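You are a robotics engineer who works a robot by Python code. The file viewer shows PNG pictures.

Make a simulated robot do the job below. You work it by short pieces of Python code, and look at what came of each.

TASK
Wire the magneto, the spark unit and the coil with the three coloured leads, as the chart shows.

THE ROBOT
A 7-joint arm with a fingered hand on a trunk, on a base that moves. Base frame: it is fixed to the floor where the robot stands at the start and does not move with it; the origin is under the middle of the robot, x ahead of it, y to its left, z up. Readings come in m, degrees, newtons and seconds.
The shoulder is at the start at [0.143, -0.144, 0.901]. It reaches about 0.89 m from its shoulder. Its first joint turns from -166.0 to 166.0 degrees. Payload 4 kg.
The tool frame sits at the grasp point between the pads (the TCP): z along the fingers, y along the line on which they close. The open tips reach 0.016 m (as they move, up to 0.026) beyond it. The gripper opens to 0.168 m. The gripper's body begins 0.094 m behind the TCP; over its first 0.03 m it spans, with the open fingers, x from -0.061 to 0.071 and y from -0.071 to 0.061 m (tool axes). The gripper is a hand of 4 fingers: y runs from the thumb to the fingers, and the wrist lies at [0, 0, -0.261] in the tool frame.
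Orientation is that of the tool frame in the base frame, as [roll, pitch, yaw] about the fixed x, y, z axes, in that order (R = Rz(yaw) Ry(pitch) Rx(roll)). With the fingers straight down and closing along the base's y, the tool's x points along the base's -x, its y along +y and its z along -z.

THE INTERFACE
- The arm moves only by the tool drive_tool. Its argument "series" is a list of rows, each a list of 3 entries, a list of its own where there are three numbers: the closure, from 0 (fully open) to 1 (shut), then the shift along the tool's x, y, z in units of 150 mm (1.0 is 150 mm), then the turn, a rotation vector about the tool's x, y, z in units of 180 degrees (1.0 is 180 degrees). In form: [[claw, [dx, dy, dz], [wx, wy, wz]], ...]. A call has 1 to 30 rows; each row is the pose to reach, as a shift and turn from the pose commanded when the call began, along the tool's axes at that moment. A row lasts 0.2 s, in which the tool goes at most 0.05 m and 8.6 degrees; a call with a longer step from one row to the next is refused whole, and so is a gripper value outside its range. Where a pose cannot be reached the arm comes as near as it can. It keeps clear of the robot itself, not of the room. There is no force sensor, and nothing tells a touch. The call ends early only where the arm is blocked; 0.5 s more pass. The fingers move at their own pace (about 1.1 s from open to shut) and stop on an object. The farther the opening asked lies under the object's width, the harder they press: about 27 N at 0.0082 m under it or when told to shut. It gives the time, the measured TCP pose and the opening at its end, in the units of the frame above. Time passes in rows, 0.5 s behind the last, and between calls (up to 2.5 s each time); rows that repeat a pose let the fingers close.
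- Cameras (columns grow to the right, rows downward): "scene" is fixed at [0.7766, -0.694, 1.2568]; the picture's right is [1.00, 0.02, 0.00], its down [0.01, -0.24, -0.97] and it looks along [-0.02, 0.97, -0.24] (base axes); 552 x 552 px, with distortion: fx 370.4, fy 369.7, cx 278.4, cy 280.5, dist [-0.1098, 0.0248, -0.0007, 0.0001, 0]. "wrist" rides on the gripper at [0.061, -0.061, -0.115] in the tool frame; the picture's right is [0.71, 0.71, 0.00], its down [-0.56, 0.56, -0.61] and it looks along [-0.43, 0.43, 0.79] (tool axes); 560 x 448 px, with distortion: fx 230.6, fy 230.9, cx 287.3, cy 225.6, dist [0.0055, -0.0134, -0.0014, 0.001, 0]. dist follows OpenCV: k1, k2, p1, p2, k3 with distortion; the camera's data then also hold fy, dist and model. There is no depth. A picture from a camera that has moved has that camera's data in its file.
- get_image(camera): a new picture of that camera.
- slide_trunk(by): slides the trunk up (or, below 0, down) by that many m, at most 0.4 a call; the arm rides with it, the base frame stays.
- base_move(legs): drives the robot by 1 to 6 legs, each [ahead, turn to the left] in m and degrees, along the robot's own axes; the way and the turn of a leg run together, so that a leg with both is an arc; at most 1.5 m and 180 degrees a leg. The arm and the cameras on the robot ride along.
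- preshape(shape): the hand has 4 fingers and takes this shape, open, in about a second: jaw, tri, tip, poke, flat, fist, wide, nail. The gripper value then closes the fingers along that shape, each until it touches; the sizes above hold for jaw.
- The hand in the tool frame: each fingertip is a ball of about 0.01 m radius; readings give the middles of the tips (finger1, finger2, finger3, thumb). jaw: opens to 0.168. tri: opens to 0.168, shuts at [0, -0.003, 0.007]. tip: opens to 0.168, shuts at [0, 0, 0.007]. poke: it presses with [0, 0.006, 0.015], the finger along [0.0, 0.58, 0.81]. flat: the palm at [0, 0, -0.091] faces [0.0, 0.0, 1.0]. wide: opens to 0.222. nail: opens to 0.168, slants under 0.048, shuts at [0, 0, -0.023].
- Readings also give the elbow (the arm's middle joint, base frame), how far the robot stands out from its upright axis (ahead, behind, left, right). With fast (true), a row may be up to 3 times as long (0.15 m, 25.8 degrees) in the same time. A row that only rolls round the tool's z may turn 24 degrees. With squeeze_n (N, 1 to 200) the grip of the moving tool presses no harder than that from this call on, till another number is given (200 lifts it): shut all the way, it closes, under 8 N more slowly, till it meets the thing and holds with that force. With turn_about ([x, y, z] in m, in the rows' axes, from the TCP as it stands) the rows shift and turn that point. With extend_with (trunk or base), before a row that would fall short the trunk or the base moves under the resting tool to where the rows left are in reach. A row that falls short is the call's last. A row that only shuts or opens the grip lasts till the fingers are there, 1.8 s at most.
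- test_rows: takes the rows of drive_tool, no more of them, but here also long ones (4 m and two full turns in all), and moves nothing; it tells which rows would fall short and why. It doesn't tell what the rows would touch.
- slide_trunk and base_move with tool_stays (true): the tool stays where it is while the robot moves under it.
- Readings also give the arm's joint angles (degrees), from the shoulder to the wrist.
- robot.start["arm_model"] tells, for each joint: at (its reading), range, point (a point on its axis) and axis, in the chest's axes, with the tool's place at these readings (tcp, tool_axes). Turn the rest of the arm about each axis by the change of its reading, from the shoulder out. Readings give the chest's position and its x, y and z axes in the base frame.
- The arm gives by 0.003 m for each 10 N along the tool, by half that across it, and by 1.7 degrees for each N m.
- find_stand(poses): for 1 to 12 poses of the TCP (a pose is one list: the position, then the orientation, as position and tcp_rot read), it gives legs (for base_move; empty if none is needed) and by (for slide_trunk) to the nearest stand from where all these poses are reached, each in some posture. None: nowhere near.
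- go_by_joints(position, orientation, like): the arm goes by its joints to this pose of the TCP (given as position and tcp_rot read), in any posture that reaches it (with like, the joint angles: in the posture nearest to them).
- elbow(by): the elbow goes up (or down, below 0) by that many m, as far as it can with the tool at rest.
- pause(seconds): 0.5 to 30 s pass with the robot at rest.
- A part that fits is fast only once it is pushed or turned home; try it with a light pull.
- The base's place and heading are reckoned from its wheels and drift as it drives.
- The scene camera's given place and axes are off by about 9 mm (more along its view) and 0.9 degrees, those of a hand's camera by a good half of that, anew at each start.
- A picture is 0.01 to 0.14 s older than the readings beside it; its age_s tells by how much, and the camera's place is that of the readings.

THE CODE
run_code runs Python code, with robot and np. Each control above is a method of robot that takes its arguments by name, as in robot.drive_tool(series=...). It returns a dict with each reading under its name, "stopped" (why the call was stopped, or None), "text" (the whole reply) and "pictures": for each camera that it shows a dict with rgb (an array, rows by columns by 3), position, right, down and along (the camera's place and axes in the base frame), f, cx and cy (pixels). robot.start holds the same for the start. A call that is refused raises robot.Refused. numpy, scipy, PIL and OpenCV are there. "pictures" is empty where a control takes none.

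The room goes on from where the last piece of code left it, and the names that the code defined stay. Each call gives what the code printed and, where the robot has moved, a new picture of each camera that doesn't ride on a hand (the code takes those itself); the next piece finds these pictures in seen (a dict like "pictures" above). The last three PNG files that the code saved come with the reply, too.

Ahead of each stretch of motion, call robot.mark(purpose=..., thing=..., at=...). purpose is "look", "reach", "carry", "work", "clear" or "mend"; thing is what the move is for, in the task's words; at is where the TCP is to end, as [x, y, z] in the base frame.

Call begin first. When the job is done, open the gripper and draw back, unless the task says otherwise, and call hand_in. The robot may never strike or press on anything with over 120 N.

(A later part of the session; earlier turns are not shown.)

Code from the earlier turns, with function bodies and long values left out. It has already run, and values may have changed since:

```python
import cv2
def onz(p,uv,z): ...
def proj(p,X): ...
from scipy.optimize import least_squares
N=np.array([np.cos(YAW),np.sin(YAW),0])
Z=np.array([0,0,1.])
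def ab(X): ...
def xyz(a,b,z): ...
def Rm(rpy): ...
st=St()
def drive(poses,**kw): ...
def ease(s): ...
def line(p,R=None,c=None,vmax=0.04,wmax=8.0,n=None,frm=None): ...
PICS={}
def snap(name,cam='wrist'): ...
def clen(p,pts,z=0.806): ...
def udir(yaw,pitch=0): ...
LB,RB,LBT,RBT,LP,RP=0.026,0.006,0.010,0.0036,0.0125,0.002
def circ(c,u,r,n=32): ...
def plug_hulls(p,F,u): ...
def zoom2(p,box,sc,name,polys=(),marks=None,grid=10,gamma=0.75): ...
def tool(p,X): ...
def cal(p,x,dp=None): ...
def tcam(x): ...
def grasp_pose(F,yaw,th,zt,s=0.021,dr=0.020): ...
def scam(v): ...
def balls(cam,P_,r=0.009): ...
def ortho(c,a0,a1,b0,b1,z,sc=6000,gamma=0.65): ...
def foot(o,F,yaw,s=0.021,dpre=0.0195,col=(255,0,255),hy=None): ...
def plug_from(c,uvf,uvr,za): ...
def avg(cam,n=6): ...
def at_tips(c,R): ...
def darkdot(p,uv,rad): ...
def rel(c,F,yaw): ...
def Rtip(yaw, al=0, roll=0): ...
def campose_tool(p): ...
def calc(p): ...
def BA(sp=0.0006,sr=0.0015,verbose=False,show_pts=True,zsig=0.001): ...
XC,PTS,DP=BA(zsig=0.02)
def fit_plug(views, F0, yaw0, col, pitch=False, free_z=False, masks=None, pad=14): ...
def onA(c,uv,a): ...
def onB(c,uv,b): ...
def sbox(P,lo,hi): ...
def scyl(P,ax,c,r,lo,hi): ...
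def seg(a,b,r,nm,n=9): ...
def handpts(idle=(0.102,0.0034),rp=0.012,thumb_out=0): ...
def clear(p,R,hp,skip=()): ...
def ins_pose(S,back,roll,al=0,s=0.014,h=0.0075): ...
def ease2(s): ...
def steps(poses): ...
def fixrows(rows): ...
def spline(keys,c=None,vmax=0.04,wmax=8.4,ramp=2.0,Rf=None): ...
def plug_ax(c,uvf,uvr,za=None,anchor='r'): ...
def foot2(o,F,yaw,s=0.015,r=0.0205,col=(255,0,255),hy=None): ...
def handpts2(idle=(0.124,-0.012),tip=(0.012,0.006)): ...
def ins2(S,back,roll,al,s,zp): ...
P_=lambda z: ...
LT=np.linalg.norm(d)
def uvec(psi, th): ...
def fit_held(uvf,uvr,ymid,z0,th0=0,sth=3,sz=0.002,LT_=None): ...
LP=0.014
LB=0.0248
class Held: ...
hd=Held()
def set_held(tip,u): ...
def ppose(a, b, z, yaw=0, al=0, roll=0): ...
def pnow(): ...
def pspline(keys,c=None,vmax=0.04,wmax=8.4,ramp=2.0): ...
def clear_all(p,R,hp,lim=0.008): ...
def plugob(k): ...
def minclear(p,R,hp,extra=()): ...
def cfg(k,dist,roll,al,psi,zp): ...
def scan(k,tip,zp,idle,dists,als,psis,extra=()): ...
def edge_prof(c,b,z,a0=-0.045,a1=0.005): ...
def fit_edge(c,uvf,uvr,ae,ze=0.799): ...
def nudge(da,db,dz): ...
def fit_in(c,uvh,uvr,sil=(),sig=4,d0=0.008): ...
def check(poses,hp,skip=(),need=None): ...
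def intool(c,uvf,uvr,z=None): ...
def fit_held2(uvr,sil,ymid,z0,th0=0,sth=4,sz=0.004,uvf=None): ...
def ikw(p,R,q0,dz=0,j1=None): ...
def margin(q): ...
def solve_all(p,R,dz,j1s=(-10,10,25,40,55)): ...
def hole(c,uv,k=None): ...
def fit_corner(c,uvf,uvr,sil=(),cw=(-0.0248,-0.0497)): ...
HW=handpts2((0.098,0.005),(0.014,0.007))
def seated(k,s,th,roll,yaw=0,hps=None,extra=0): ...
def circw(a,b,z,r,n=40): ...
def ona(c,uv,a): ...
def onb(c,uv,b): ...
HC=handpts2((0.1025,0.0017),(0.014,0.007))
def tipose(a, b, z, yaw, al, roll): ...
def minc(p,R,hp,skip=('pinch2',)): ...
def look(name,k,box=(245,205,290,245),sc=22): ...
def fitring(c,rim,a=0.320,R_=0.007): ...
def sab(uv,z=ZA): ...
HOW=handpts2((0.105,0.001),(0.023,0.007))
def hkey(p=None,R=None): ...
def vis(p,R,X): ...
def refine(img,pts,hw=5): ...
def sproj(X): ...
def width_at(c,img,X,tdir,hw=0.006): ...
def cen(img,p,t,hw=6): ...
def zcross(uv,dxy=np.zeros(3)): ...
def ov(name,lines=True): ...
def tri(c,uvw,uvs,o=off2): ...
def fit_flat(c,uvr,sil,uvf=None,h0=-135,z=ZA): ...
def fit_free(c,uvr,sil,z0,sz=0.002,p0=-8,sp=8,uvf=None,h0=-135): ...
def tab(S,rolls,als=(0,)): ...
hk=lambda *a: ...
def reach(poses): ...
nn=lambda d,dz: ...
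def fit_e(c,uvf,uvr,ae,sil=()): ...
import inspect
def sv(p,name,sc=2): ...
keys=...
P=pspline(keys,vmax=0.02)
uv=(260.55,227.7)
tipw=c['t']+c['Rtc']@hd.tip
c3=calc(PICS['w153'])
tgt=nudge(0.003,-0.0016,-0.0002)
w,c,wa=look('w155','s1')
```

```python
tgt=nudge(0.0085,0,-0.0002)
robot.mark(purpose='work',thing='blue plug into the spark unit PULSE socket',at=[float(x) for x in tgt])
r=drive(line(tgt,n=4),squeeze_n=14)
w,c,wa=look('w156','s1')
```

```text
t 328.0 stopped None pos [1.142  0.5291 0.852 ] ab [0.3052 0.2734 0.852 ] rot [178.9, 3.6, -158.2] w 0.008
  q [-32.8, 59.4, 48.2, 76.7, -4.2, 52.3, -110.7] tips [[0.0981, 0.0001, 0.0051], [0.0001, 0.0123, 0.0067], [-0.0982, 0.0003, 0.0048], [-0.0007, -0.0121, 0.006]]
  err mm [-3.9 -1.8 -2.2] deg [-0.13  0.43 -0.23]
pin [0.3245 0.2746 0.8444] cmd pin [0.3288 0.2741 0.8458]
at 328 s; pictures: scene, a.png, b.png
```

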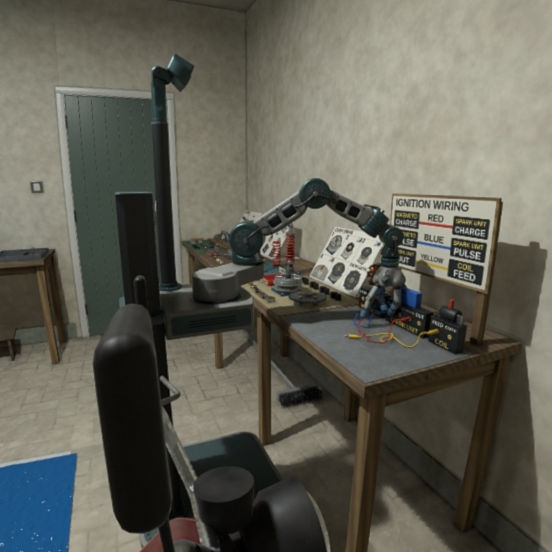

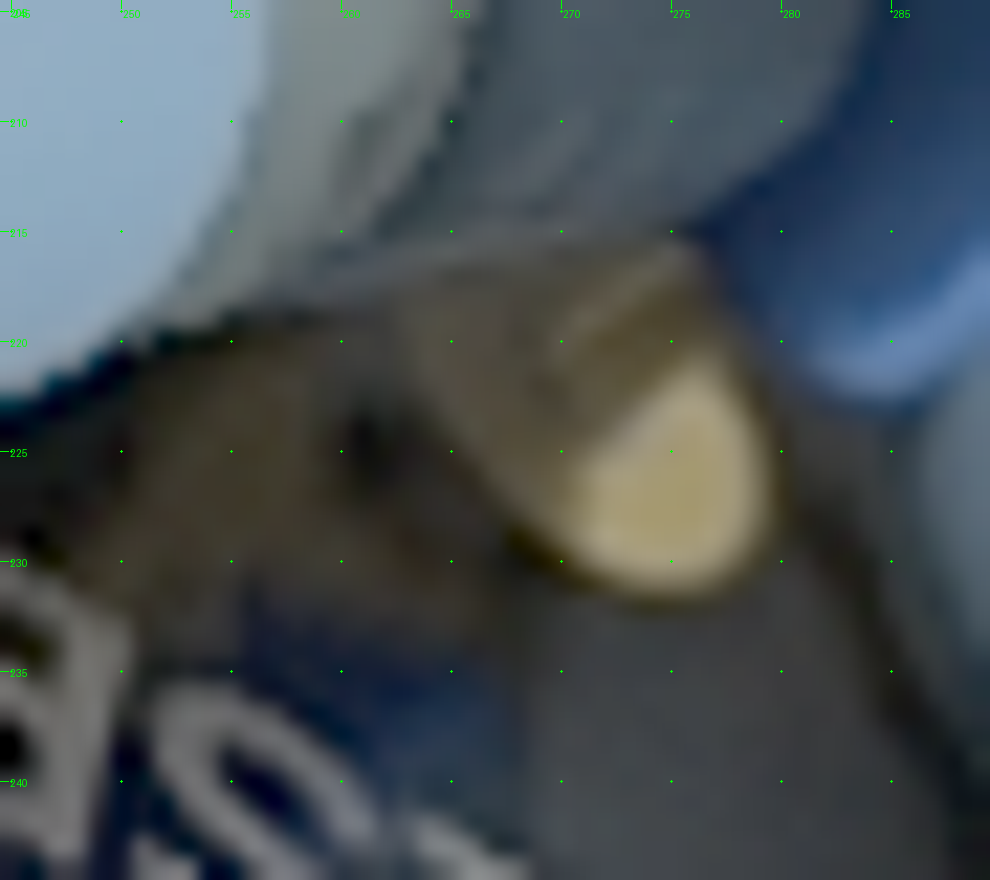

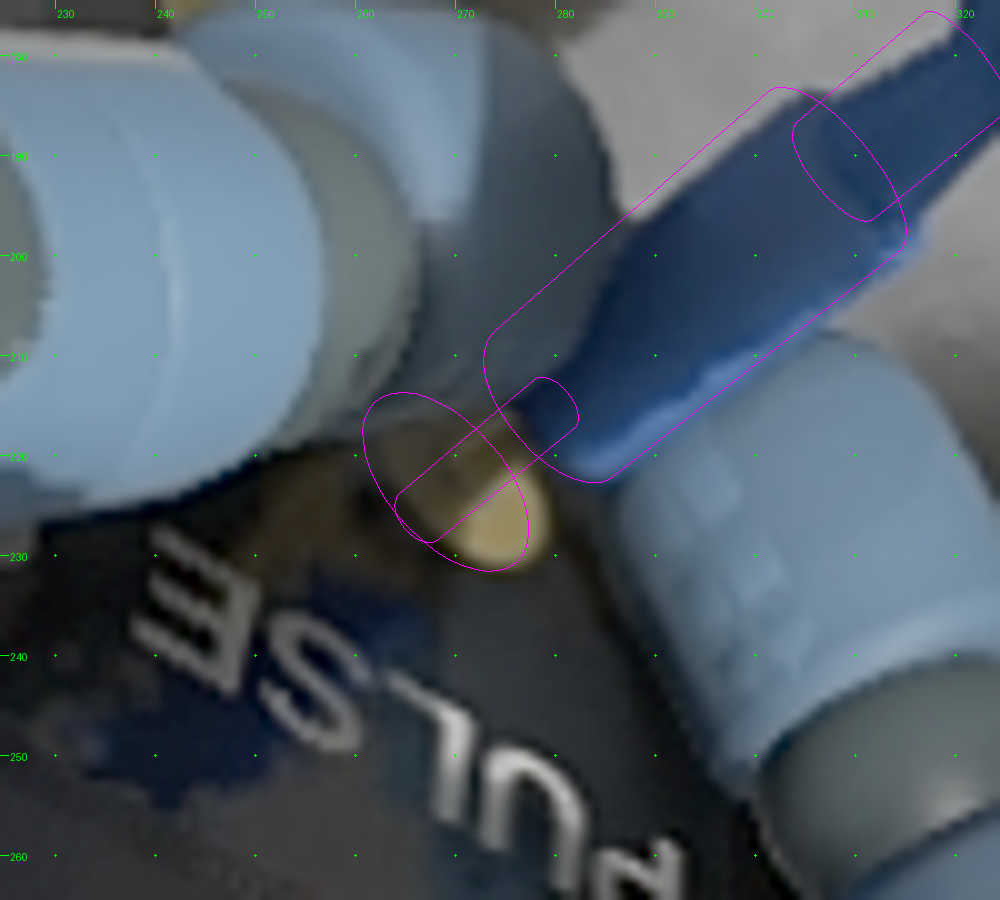

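```python
zoom2(wa,(255,160,340,240),12,'a.png',gamma=0.55,grid=5)
zoom2(PICS['w155'],(255,160,340,240),12,'b.png',gamma=0.55,grid=5)
print(r['fingertips'])
```

```text
[[0.0981, 0.0001, 0.0051], [0.0001, 0.0123, 0.0067], [-0.0982, 0.0003, 0.0048], [-0.0007, -0.0121, 0.006]]
at 328 s; pictures: a.png, b.png
```

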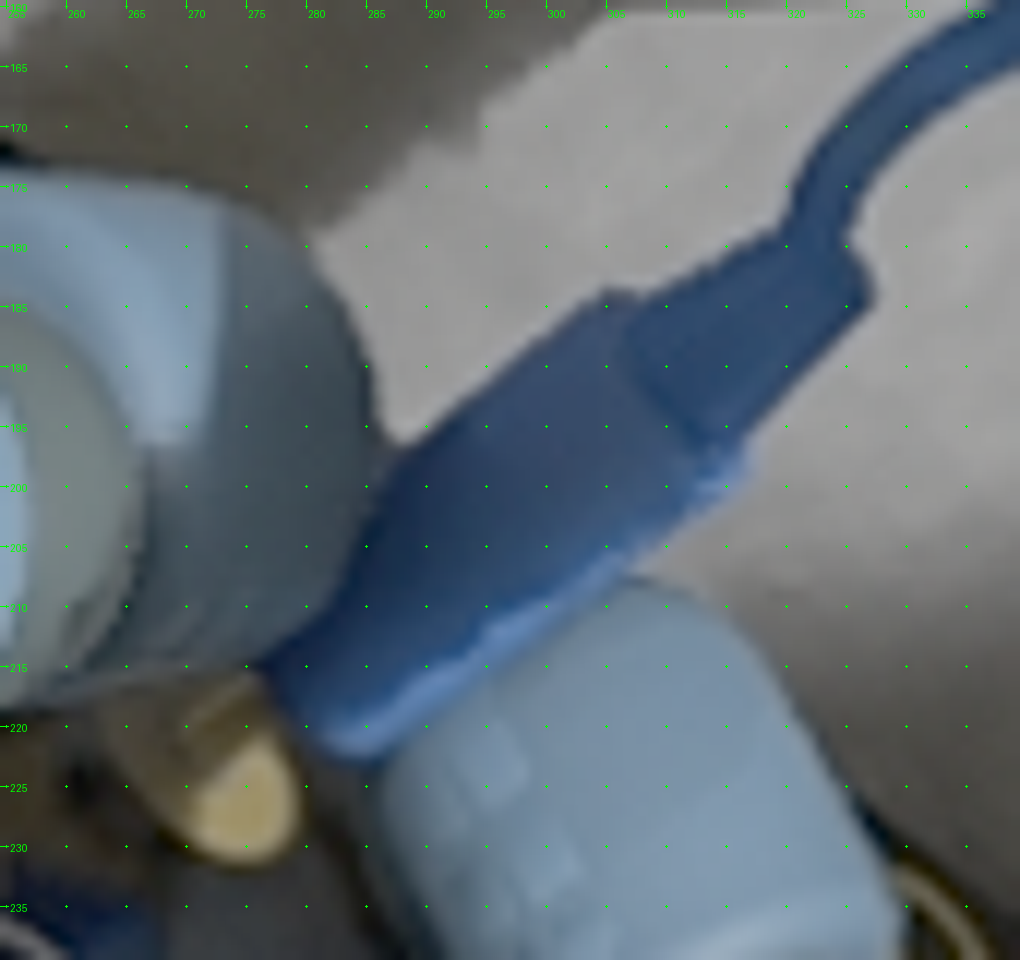

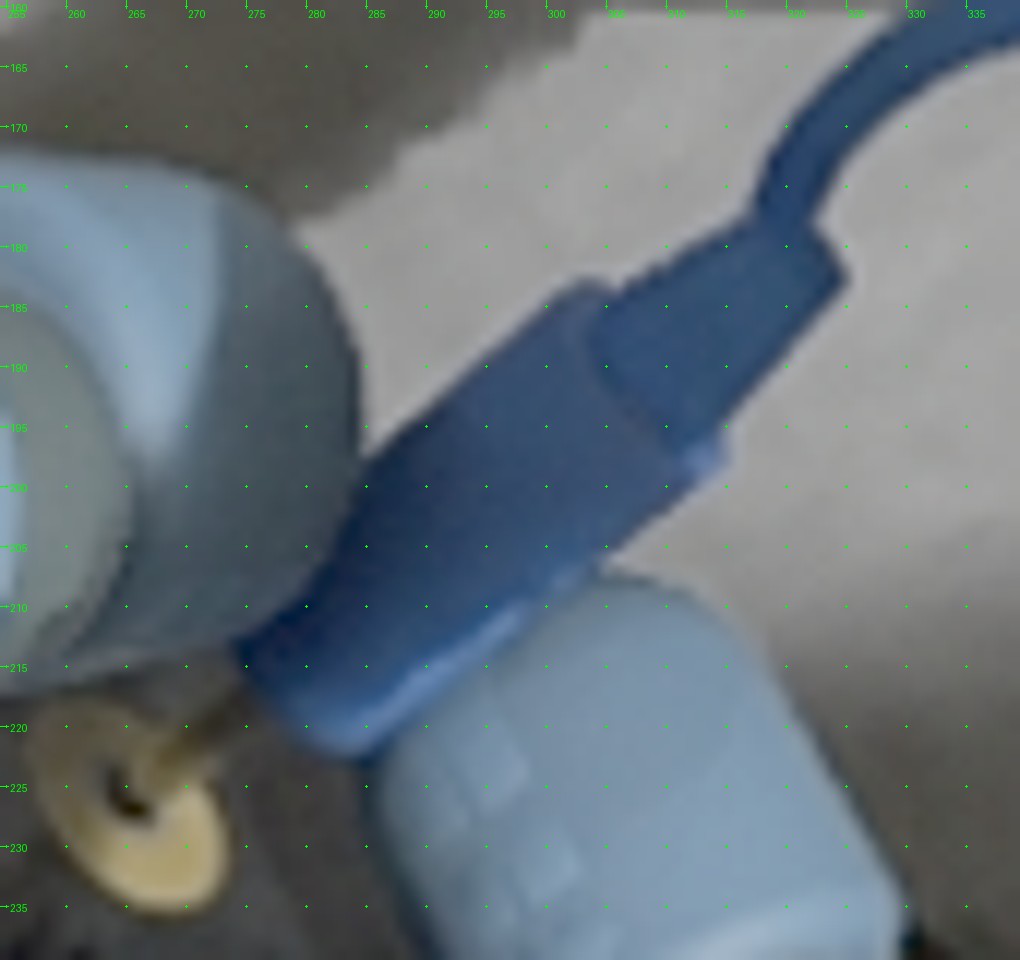

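```python
print(ab(ona(c,(271,222.4),0.32)))
tgt=nudge(0.0045,0.0002,0.0007)
r=drive(line(tgt,n=3),squeeze_n=14)
w,c,wa=look('w157','s1')
zoom2(wa,(255,160,340,240),12,'b.png',gamma=0.55,grid=5)
```

```text
[0.32   0.2749 0.844 ]
t 328.7 stopped None pos [1.1442 0.531  0.855 ] ab [0.308  0.2743 0.855 ] rot [178.9, 3.4, -158.3] w 0.0075
  q [-32.4, 58.7, 48.5, 76.0, -4.1, 52.8, -110.4] tips [[0.0965, 0.0005, 0.0051], [0.0001, 0.0123, 0.0067], [-0.0982, 0.0003, 0.0048], [-0.0007, -0.0121, 0.006]]
  err mm [-5.7 -1.9  0.1] deg [-0.21  0.61 -0.33]
pin [0.3273 0.2749 0.846 ] cmd pin [0.3333 0.2743 0.8465]
at 329 s; pictures: scene, a.png, b.png
```

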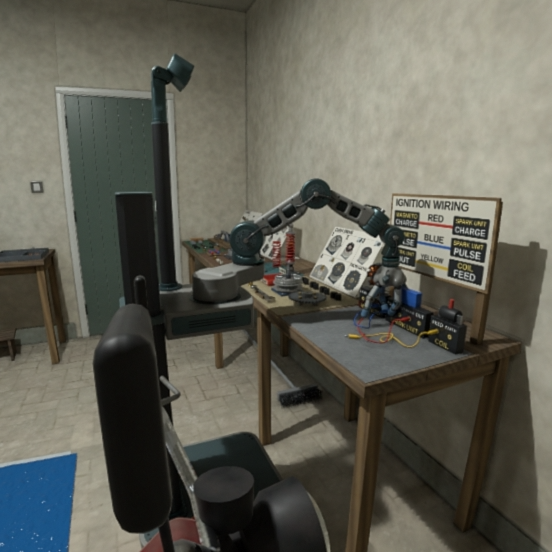

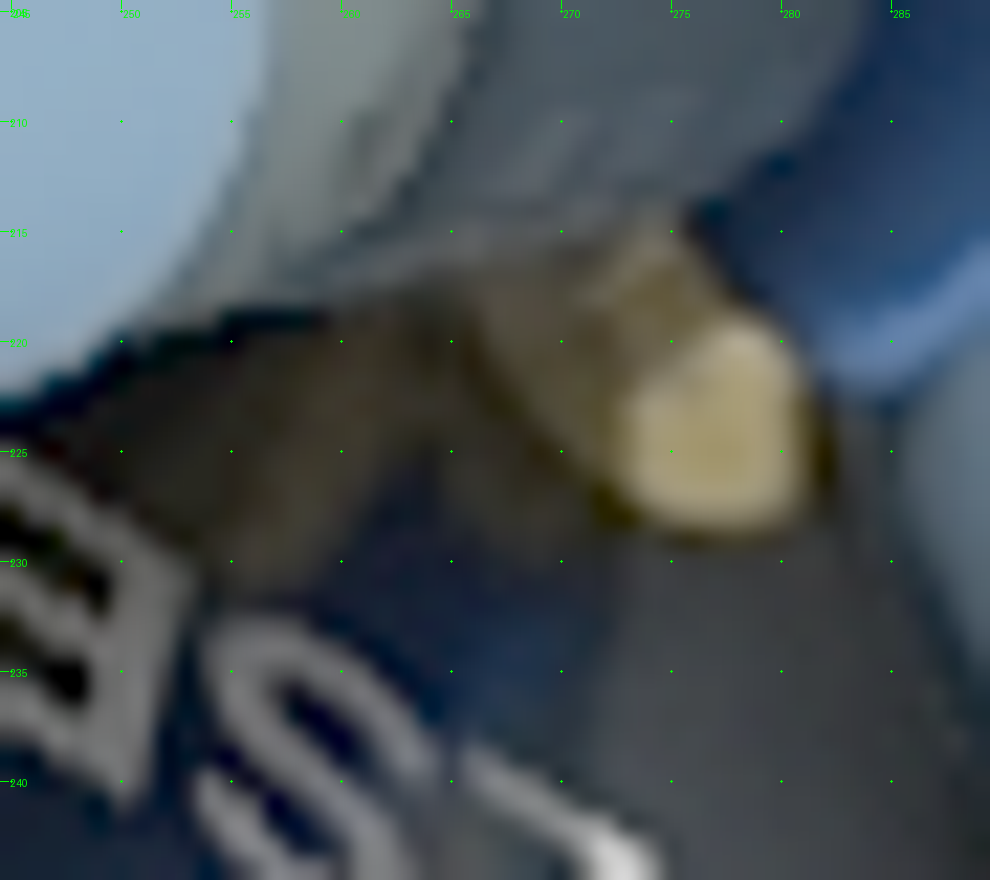

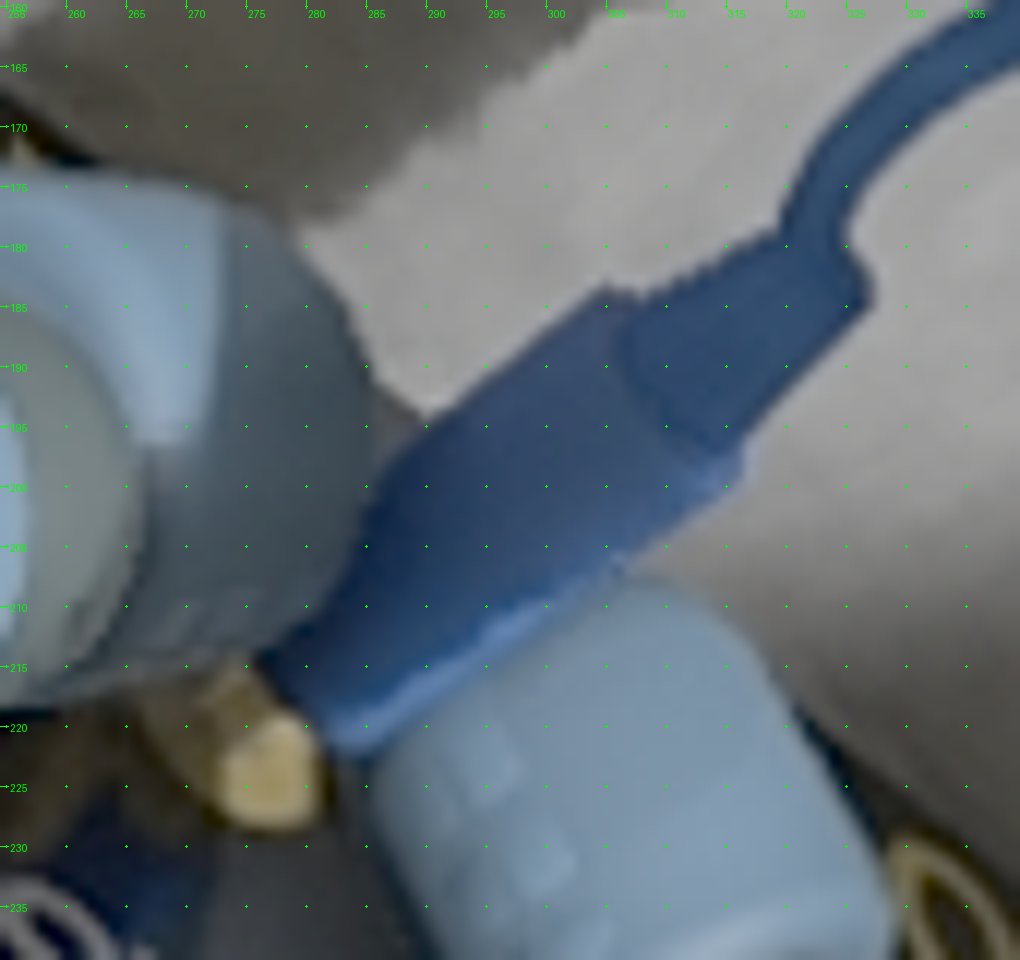

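```python
print(clear_all(c['t'],c['Rtc'],HC,0.012))
print(clear_all(np.array(r['position']),Rm(r['tcp_rot']),HC,0.012))
print(ab(c['t']),hkey(c['t'],c['Rtc']),hkey())
sil=[(293,192.3),(300,186.8),(304.8,183.4),(316.5,198.5),(312,202.8),(306.5,206.8),(283.5,222.4),(278,217.5)]
tip,u=fit_held2((324.2,181.5),sil,0.0008,0.0081,th0=5,sth=2,sz=0.001)
tw=c['t']+c['Rtc']@tip;uw=c['Rtc']@u
print(ab(tw),ab(tw-uw*LP),ab(tw-uw*LT))
print(ab(ona(c,(273.6,219.8),0.32)))
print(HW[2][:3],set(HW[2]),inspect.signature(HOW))
```

```text
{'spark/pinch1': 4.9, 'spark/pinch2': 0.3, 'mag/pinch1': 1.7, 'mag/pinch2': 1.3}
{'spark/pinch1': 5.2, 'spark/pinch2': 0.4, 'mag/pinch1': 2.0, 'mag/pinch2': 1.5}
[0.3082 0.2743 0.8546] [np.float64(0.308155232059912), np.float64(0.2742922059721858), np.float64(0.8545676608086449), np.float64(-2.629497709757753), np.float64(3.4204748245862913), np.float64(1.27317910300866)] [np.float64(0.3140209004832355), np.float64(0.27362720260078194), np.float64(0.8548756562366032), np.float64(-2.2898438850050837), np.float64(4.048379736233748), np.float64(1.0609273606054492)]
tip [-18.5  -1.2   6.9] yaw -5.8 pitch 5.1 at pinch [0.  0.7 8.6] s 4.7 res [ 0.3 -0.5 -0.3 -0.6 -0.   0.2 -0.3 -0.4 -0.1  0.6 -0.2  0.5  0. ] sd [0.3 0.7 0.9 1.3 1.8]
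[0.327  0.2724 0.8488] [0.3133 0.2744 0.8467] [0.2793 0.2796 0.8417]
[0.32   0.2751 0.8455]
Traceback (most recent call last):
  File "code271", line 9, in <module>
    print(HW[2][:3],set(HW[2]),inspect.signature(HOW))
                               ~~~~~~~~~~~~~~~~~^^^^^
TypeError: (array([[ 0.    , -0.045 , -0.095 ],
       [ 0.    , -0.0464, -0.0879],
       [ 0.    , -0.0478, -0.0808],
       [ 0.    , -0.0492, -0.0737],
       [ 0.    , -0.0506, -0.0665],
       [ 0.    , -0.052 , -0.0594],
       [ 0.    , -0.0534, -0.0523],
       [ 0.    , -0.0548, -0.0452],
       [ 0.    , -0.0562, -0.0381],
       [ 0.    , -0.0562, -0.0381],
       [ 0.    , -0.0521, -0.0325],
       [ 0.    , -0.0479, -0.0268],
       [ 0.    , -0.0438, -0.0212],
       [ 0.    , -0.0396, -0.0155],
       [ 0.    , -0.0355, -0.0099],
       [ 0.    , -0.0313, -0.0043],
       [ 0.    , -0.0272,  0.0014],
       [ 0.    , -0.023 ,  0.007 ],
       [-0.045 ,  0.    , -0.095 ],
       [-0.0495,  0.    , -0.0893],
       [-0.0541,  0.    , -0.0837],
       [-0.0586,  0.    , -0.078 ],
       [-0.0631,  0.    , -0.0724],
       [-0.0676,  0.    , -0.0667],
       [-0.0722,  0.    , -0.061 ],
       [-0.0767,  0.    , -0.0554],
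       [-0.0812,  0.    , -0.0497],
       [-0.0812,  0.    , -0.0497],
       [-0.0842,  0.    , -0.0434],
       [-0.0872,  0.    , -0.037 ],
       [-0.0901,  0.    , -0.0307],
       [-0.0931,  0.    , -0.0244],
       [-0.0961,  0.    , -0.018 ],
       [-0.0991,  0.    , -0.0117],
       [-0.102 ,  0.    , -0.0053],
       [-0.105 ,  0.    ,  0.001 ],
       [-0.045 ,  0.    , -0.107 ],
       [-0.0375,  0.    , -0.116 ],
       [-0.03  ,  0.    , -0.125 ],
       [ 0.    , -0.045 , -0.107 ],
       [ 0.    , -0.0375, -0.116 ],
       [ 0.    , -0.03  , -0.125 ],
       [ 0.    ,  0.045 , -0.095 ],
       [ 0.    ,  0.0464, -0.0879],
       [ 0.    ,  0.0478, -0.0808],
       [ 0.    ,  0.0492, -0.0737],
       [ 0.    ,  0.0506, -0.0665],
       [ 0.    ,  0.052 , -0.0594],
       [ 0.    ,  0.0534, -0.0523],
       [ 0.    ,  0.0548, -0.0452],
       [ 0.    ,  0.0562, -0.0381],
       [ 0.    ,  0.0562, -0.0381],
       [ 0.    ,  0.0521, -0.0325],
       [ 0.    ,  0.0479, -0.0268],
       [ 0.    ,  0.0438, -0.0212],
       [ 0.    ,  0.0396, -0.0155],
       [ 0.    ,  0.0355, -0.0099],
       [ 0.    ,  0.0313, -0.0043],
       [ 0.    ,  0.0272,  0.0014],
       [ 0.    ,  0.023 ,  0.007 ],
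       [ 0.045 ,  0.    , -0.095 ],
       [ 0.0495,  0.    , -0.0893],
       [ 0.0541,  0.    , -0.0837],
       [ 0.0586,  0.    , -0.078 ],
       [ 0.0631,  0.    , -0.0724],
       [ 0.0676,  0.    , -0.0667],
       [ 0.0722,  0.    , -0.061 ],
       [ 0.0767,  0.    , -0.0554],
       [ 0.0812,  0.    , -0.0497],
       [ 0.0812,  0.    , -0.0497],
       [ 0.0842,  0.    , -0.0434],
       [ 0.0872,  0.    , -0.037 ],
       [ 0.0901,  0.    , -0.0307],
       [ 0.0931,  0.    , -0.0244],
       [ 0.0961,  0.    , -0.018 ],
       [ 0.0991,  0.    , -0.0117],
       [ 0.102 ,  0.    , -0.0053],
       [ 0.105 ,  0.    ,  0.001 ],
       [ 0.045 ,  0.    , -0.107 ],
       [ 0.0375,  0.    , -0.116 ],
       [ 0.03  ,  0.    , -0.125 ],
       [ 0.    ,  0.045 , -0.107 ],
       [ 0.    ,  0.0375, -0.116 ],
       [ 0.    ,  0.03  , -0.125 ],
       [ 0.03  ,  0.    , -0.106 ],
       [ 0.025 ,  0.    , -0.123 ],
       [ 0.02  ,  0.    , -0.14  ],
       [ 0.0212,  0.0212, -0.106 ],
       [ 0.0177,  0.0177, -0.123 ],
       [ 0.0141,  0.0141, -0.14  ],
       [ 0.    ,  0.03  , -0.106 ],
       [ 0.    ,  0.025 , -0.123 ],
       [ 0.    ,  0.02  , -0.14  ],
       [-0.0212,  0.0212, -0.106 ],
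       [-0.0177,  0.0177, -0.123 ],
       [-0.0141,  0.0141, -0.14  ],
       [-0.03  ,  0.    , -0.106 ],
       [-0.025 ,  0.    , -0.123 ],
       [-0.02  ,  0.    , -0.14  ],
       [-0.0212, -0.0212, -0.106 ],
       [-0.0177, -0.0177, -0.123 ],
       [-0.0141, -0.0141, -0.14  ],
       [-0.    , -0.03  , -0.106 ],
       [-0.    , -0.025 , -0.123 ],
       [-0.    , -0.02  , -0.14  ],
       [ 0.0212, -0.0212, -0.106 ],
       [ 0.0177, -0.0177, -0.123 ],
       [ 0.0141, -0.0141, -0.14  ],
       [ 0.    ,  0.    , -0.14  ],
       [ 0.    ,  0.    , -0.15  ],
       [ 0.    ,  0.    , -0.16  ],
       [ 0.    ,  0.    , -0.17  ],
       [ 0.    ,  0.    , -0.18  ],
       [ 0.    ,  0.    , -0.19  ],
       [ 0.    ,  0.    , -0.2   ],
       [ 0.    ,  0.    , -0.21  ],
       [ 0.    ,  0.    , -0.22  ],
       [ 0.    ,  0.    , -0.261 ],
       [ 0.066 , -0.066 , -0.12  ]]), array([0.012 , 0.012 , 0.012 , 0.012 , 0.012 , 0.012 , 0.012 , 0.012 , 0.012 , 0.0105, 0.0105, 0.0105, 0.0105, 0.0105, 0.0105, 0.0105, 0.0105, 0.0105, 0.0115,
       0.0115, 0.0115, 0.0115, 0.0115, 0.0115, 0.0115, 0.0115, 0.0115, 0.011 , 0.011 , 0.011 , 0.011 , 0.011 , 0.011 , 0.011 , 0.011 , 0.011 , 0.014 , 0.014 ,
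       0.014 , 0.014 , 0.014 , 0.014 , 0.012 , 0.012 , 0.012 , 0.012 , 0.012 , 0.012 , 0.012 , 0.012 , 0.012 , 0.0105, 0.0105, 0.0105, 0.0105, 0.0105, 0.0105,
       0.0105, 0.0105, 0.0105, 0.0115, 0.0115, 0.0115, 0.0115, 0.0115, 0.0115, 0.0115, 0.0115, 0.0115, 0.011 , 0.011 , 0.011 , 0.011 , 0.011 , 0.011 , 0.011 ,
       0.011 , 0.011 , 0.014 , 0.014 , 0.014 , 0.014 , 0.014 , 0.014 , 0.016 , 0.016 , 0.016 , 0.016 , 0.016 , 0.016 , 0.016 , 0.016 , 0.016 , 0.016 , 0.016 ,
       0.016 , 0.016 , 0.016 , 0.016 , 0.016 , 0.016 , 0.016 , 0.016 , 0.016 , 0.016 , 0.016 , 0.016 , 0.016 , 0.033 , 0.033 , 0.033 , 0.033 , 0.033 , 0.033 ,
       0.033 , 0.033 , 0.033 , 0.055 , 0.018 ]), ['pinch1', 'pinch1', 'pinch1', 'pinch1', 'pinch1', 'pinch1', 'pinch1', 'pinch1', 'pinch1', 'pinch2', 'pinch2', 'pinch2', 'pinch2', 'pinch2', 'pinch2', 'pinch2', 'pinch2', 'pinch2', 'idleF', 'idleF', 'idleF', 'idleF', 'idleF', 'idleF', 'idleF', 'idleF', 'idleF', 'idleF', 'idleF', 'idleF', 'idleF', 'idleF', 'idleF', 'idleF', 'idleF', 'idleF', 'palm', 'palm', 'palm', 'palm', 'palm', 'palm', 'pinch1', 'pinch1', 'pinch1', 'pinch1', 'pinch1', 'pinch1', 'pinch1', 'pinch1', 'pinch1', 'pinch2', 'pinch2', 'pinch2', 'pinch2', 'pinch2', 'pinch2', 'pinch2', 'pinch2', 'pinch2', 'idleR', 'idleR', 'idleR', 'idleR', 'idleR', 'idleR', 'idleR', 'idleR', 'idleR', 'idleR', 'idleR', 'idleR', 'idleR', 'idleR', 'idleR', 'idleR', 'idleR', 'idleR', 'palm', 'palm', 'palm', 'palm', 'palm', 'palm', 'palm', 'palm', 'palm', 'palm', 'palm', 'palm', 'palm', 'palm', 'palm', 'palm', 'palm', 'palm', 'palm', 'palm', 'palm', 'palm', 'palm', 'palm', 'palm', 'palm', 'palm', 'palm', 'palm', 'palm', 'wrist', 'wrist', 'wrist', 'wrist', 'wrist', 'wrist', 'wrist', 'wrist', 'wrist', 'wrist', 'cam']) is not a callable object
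at 329 s; pictures: none, as the robot has not moved
```

```python
p1=nudge(-0.004,0.0004,0);p2=nudge(-0.0065,0.0005,0);p3=nudge(-0.0158,0.0005,-0.0002)
print(clear_all(p2-0.0015*N,st.R,HOW,0.008))
P=[(p1,st.R,1.0),(nudge(-0.005,0.0005,0),st.R,0.885),(p2,st.R,0.885),(nudge(-0.007,0.0005,0),st.R,0.885)]+line(p3,c=0.885,n=3,frm=(nudge(-0.007,0.0005,0),st.R,0.885))
robot.mark(purpose='reach',thing='blue plug, a grip farther back to push it home',at=[float(x) for x in p3])
r=drive(P,squeeze_n=12)
w=snap('w158');c=calc(w);wa=avg('wrist',6)
Hs=np.array([0.32,0.2750,0.8452])
tipw=xyz(0.327,Hs[1],Hs[2])
zoom2(wa,(240,160,340,245),10,'b.png',polys=plug_hulls(c,tipw,N),gamma=0.55,grid=5)
sv(wa,'w.png')
```

```text
{'spark/pinch1': 7.8, 'spark/pinch2': 2.1, 'mag/pinch1': 4.6, 'mag/pinch2': 3.2}
t 330.6 stopped None pos [1.1323 0.5263 0.8547] ab [0.2952 0.2749 0.8547] rot [178.9, 3.8, -158.1] w 0.0191
  q [-33.9, 61.2, 46.6, 79.4, -4.2, 51.0, -111.5] tips [[0.1222, 0.0005, -0.0123], [0.0005, 0.0187, 0.0067], [-0.1228, -0.0003, -0.0129], [-0.0003, -0.0197, 0.0064]]
  err mm [-3.  -0.5  0. ] deg [-0.06  0.24 -0.13]
at 331 s; pictures: scene, b.png, w.png
```

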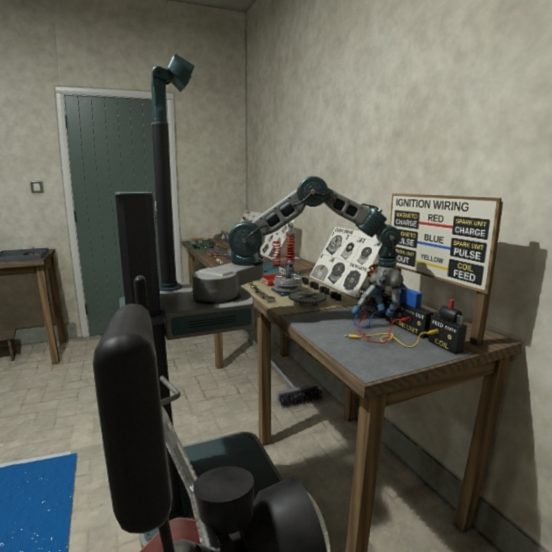

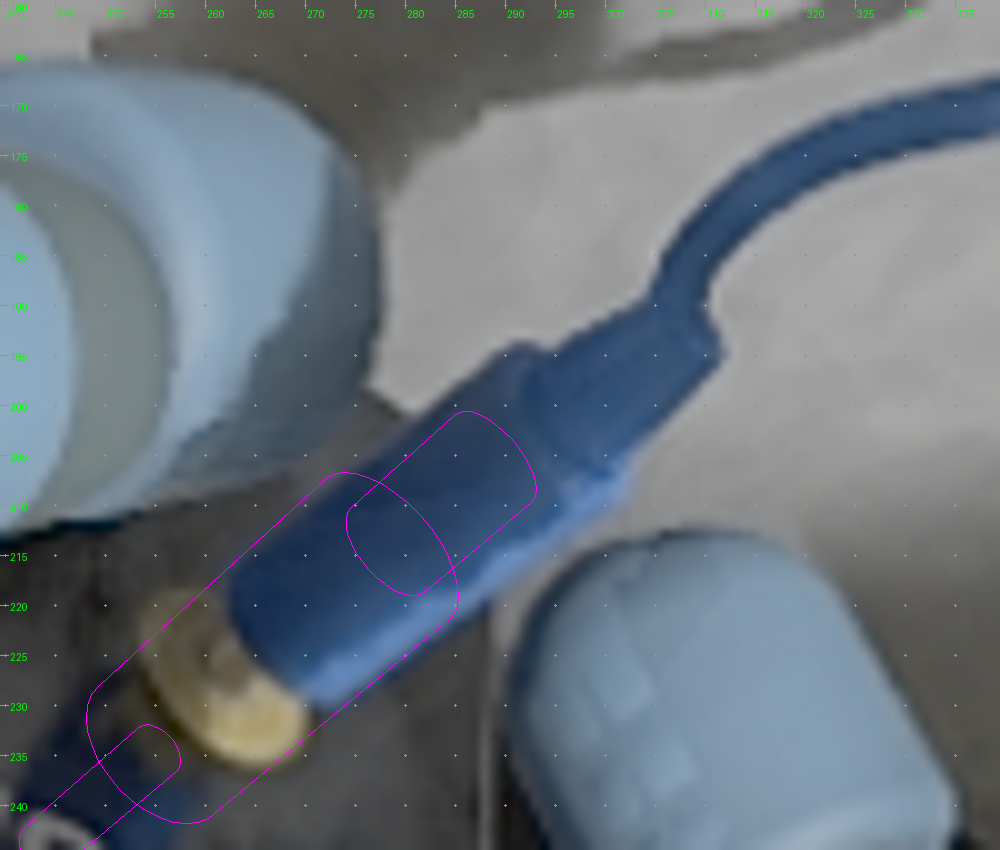

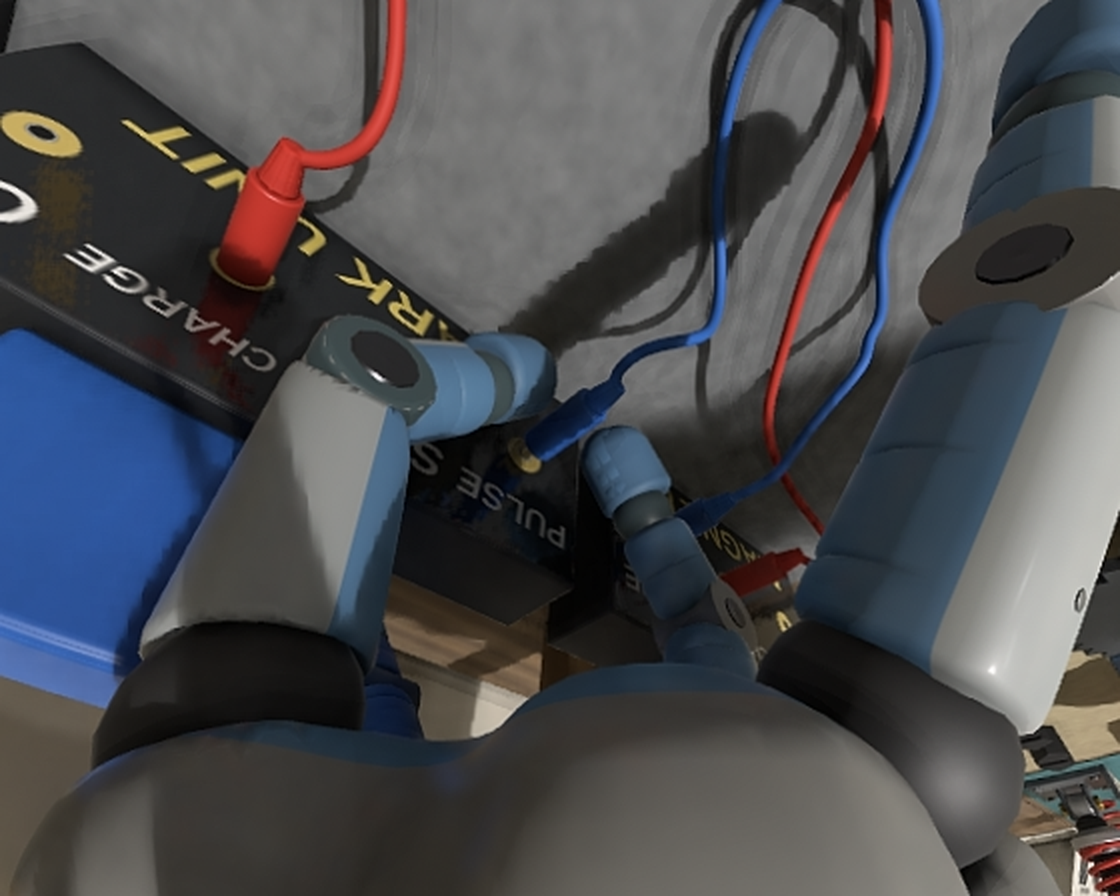

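```python
Hw=ona(c,(261.5,227.3),0.32);print('hole',ab(Hw))
sil=[(281,201),(287,196),(291.5,193.8),(302.5,207.5),(296,214),(288.5,219.7),(280,225.5),(272,230.2),(266,226.5),(262.3,219),(270,209.7)]
def f(v):
    u=udir(v[1])*np.cos(np.radians(v[2]))+Z*np.sin(np.radians(v[2]));tip=Hw+u*v[0]
    q=proj(c,np.r_[circ(tip-LP*u,u,RB*0.99,64),circ(tip-(LP+LB)*u,u,RB*0.99,64)]).astype(np.float32);hl=cv2.convexHull(q)
    return np.r_[(proj(c,tip-LT*u)[0]-np.array([308.5,192.3]))/0.7,[cv2.pointPolygonTest(hl,(float(p[0]),float(p[1])),True)/0.4 for p in sil],v[1]/4,v[2]/4]
Hs_=np.diag([1e-4,.2,.2])
s_=least_squares(f,[0.007,0,0],x_scale=[.001,1,1],jac=lambda v:np.array([(f(v+h)-f(v-h))/(2*h.sum()) for h in Hs_]).T);v=s_.x;print(v,np.round(s_.fun,1))
u=udir(v[1])*np.cos(np.radians(v[2]))+Z*np.sin(np.radians(v[2]));tip=Hw+u*v[0]
tt=(tip-c['t'])@c['Rtc'];ut=u@c['Rtc'];m=tt-ut*(tt[0]/ut[0]);print(tt,ut,m,'s',tt[0]/ut[0]-LP)
```

```text
hole [0.32   0.2748 0.8435]
[ 0.0063 -3.2042 -2.2161] [-0.4  1.  -0.6 -1.3 -0.2 -0.3 -0.5 -1.5 -1.2 -1.4 -0.4  0.1 -0.2 -0.8 -0.6]
[-0.0297  0.0008  0.0131] [-0.9944 -0.0115  0.1047] [0.     0.0011 0.01  ] s 0.015829109691459037
at 331 s; pictures: none, as the robot has not moved
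```

```python
tg=nudge(0,0.0004,-0.0005)
r=drive([(tg,st.R,1.0)],squeeze_n=13)
w=snap('w159');c=calc(w);wa=avg('wrist',6)
zoom2(wa,(240,160,340,245),10,'b.png',gamma=0.55,grid=5)
```

```text
t 331.9 stopped None pos [1.1324 0.5263 0.8543] ab [0.2953 0.2749 0.8543] rot [178.9, 3.8, -158.2] w 0.0094
  q [-33.9, 61.2, 46.6, 79.4, -4.2, 50.9, -111.5] tips [[0.1142, -0.0004, -0.0049], [-0.0002, 0.0122, 0.0063], [-0.1145, -0.0001, -0.0053], [-0.0001, -0.0128, 0.0056]]
  err mm [-2.8 -0.9  0.1] deg [-0.06  0.24 -0.23]
at 332 s; pictures: scene, b.png
```

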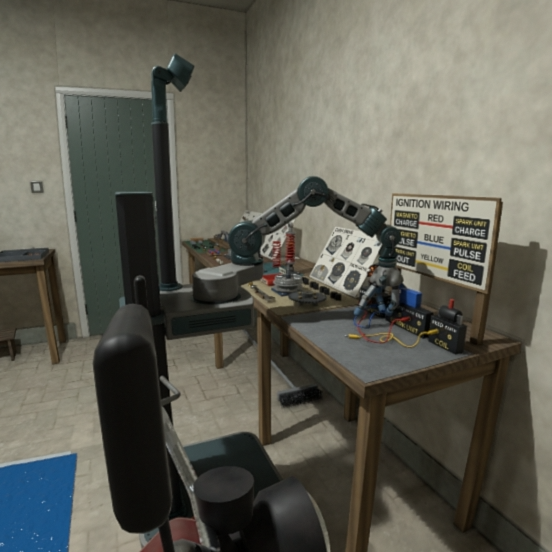

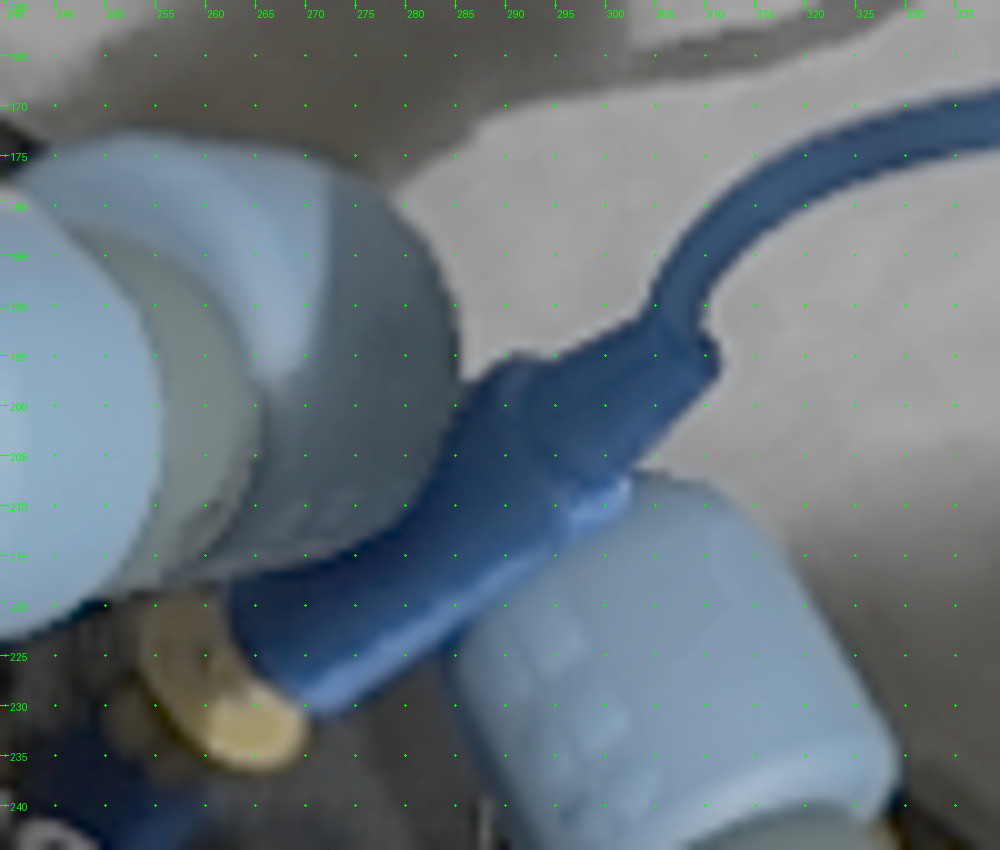

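```python
tgt=nudge(0.0135,0,0)
robot.mark(purpose='work',thing='blue plug home in the spark unit PULSE socket',at=[float(x) for x in tgt])
r=drive(line(tgt,n=5),squeeze_n=17)
w=snap('w160');c=calc(w);wa=avg('wrist',6)
zoom2(wa,(240,160,340,245),10,'b.png',gamma=0.55,grid=5)
zoom2(wa,(250,205,295,245),22,'a.png',gamma=0.5,grid=5)
```

```text
t 333.4 stopped None pos [1.1401 0.5298 0.8533] ab [0.3038 0.2749 0.8533] rot [178.7, 3.2, -158.3] w 0.0094
  q [-32.3, 58.7, 48.2, 76.9, -4.0, 52.4, -110.6] tips [[0.0974, 0.0003, 0.004], [-0.0002, 0.0122, 0.0063], [-0.0977, -0.0002, 0.0052], [-0.0001, -0.0128, 0.0056]]
  err mm [-7.4 -3.  -0.9] deg [-0.1   0.87 -0.32]
at 333 s; pictures: scene, b.png, a.png
```

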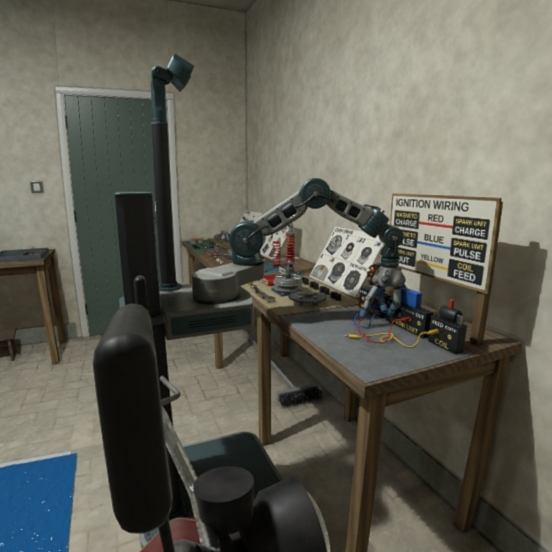

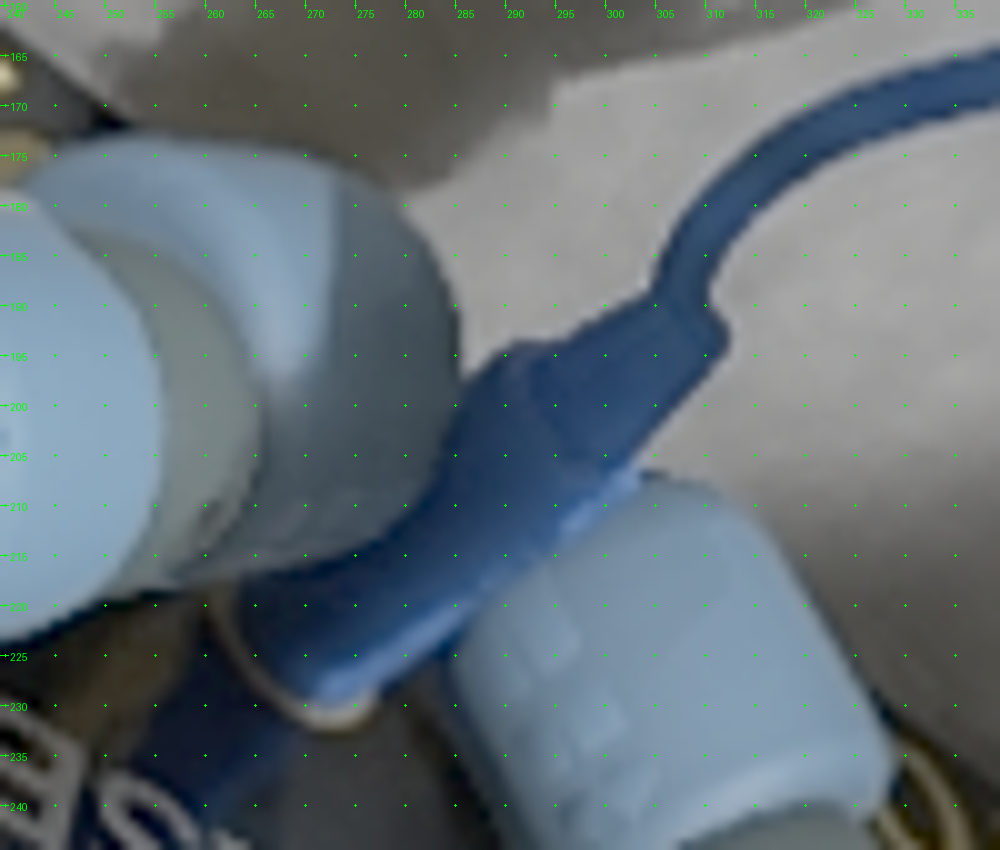

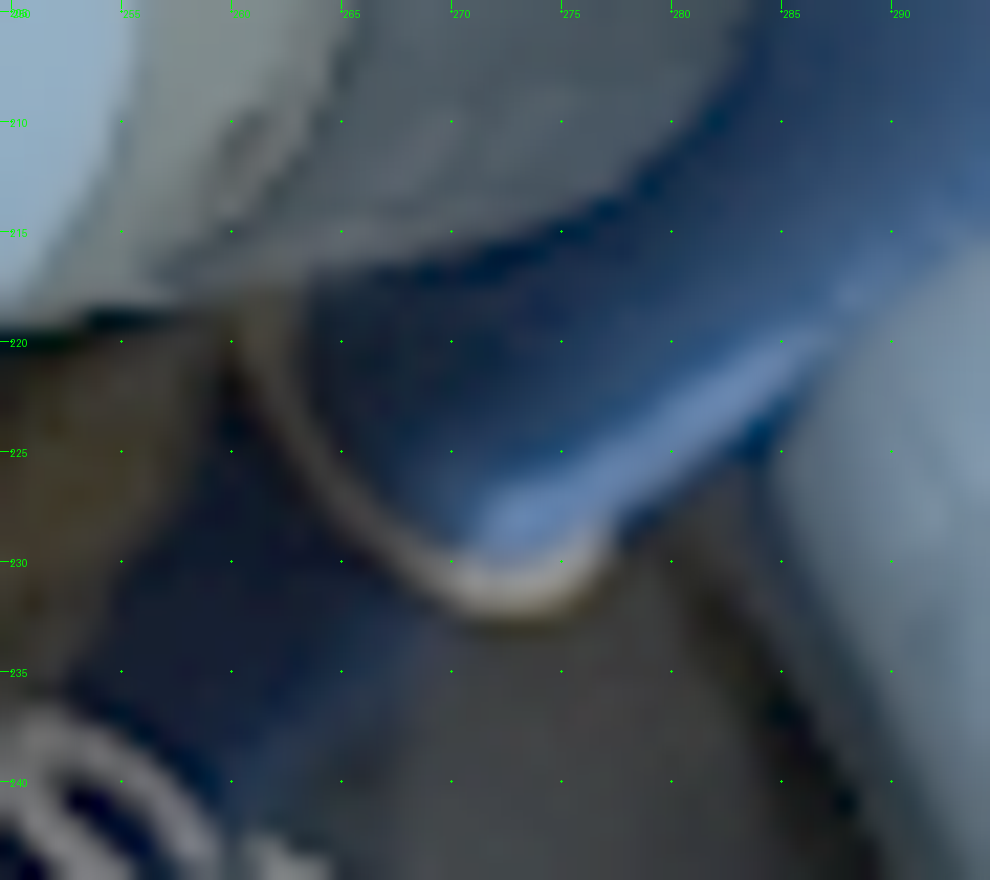

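```python
tgt=nudge(-0.0115,0,0)
robot.mark(purpose='work',thing='light pull on the blue plug in the spark unit PULSE socket',at=[float(x) for x in tgt])
r=drive(line(tgt,n=4),squeeze_n=17)
w=snap('w161');c=calc(w);wa=avg('wrist',6)
zoom2(wa,(240,160,340,245),10,'b.png',gamma=0.55,grid=5)
zoom2(wa,(250,205,295,245),22,'a.png',gamma=0.5,grid=5)
```

```text
t 334.4 stopped None pos [1.1395 0.53   0.8522] ab [0.3033 0.2753 0.8522] rot [178.9, 4.1, -157.9] w 0.0093
  q [-33.3, 60.3, 47.0, 78.9, -4.3, 50.6, -111.3] tips [[0.0974, 0.0003, 0.004], [-0.0002, 0.0122, 0.0063], [-0.0977, -0.0002, 0.0052], [-0.0001, -0.0128, 0.0056]]
  err mm [ 2.5  2.  -2. ] deg [ 0.05 -0.03  0.07]
at 334 s; pictures: scene, b.png, a.png
```

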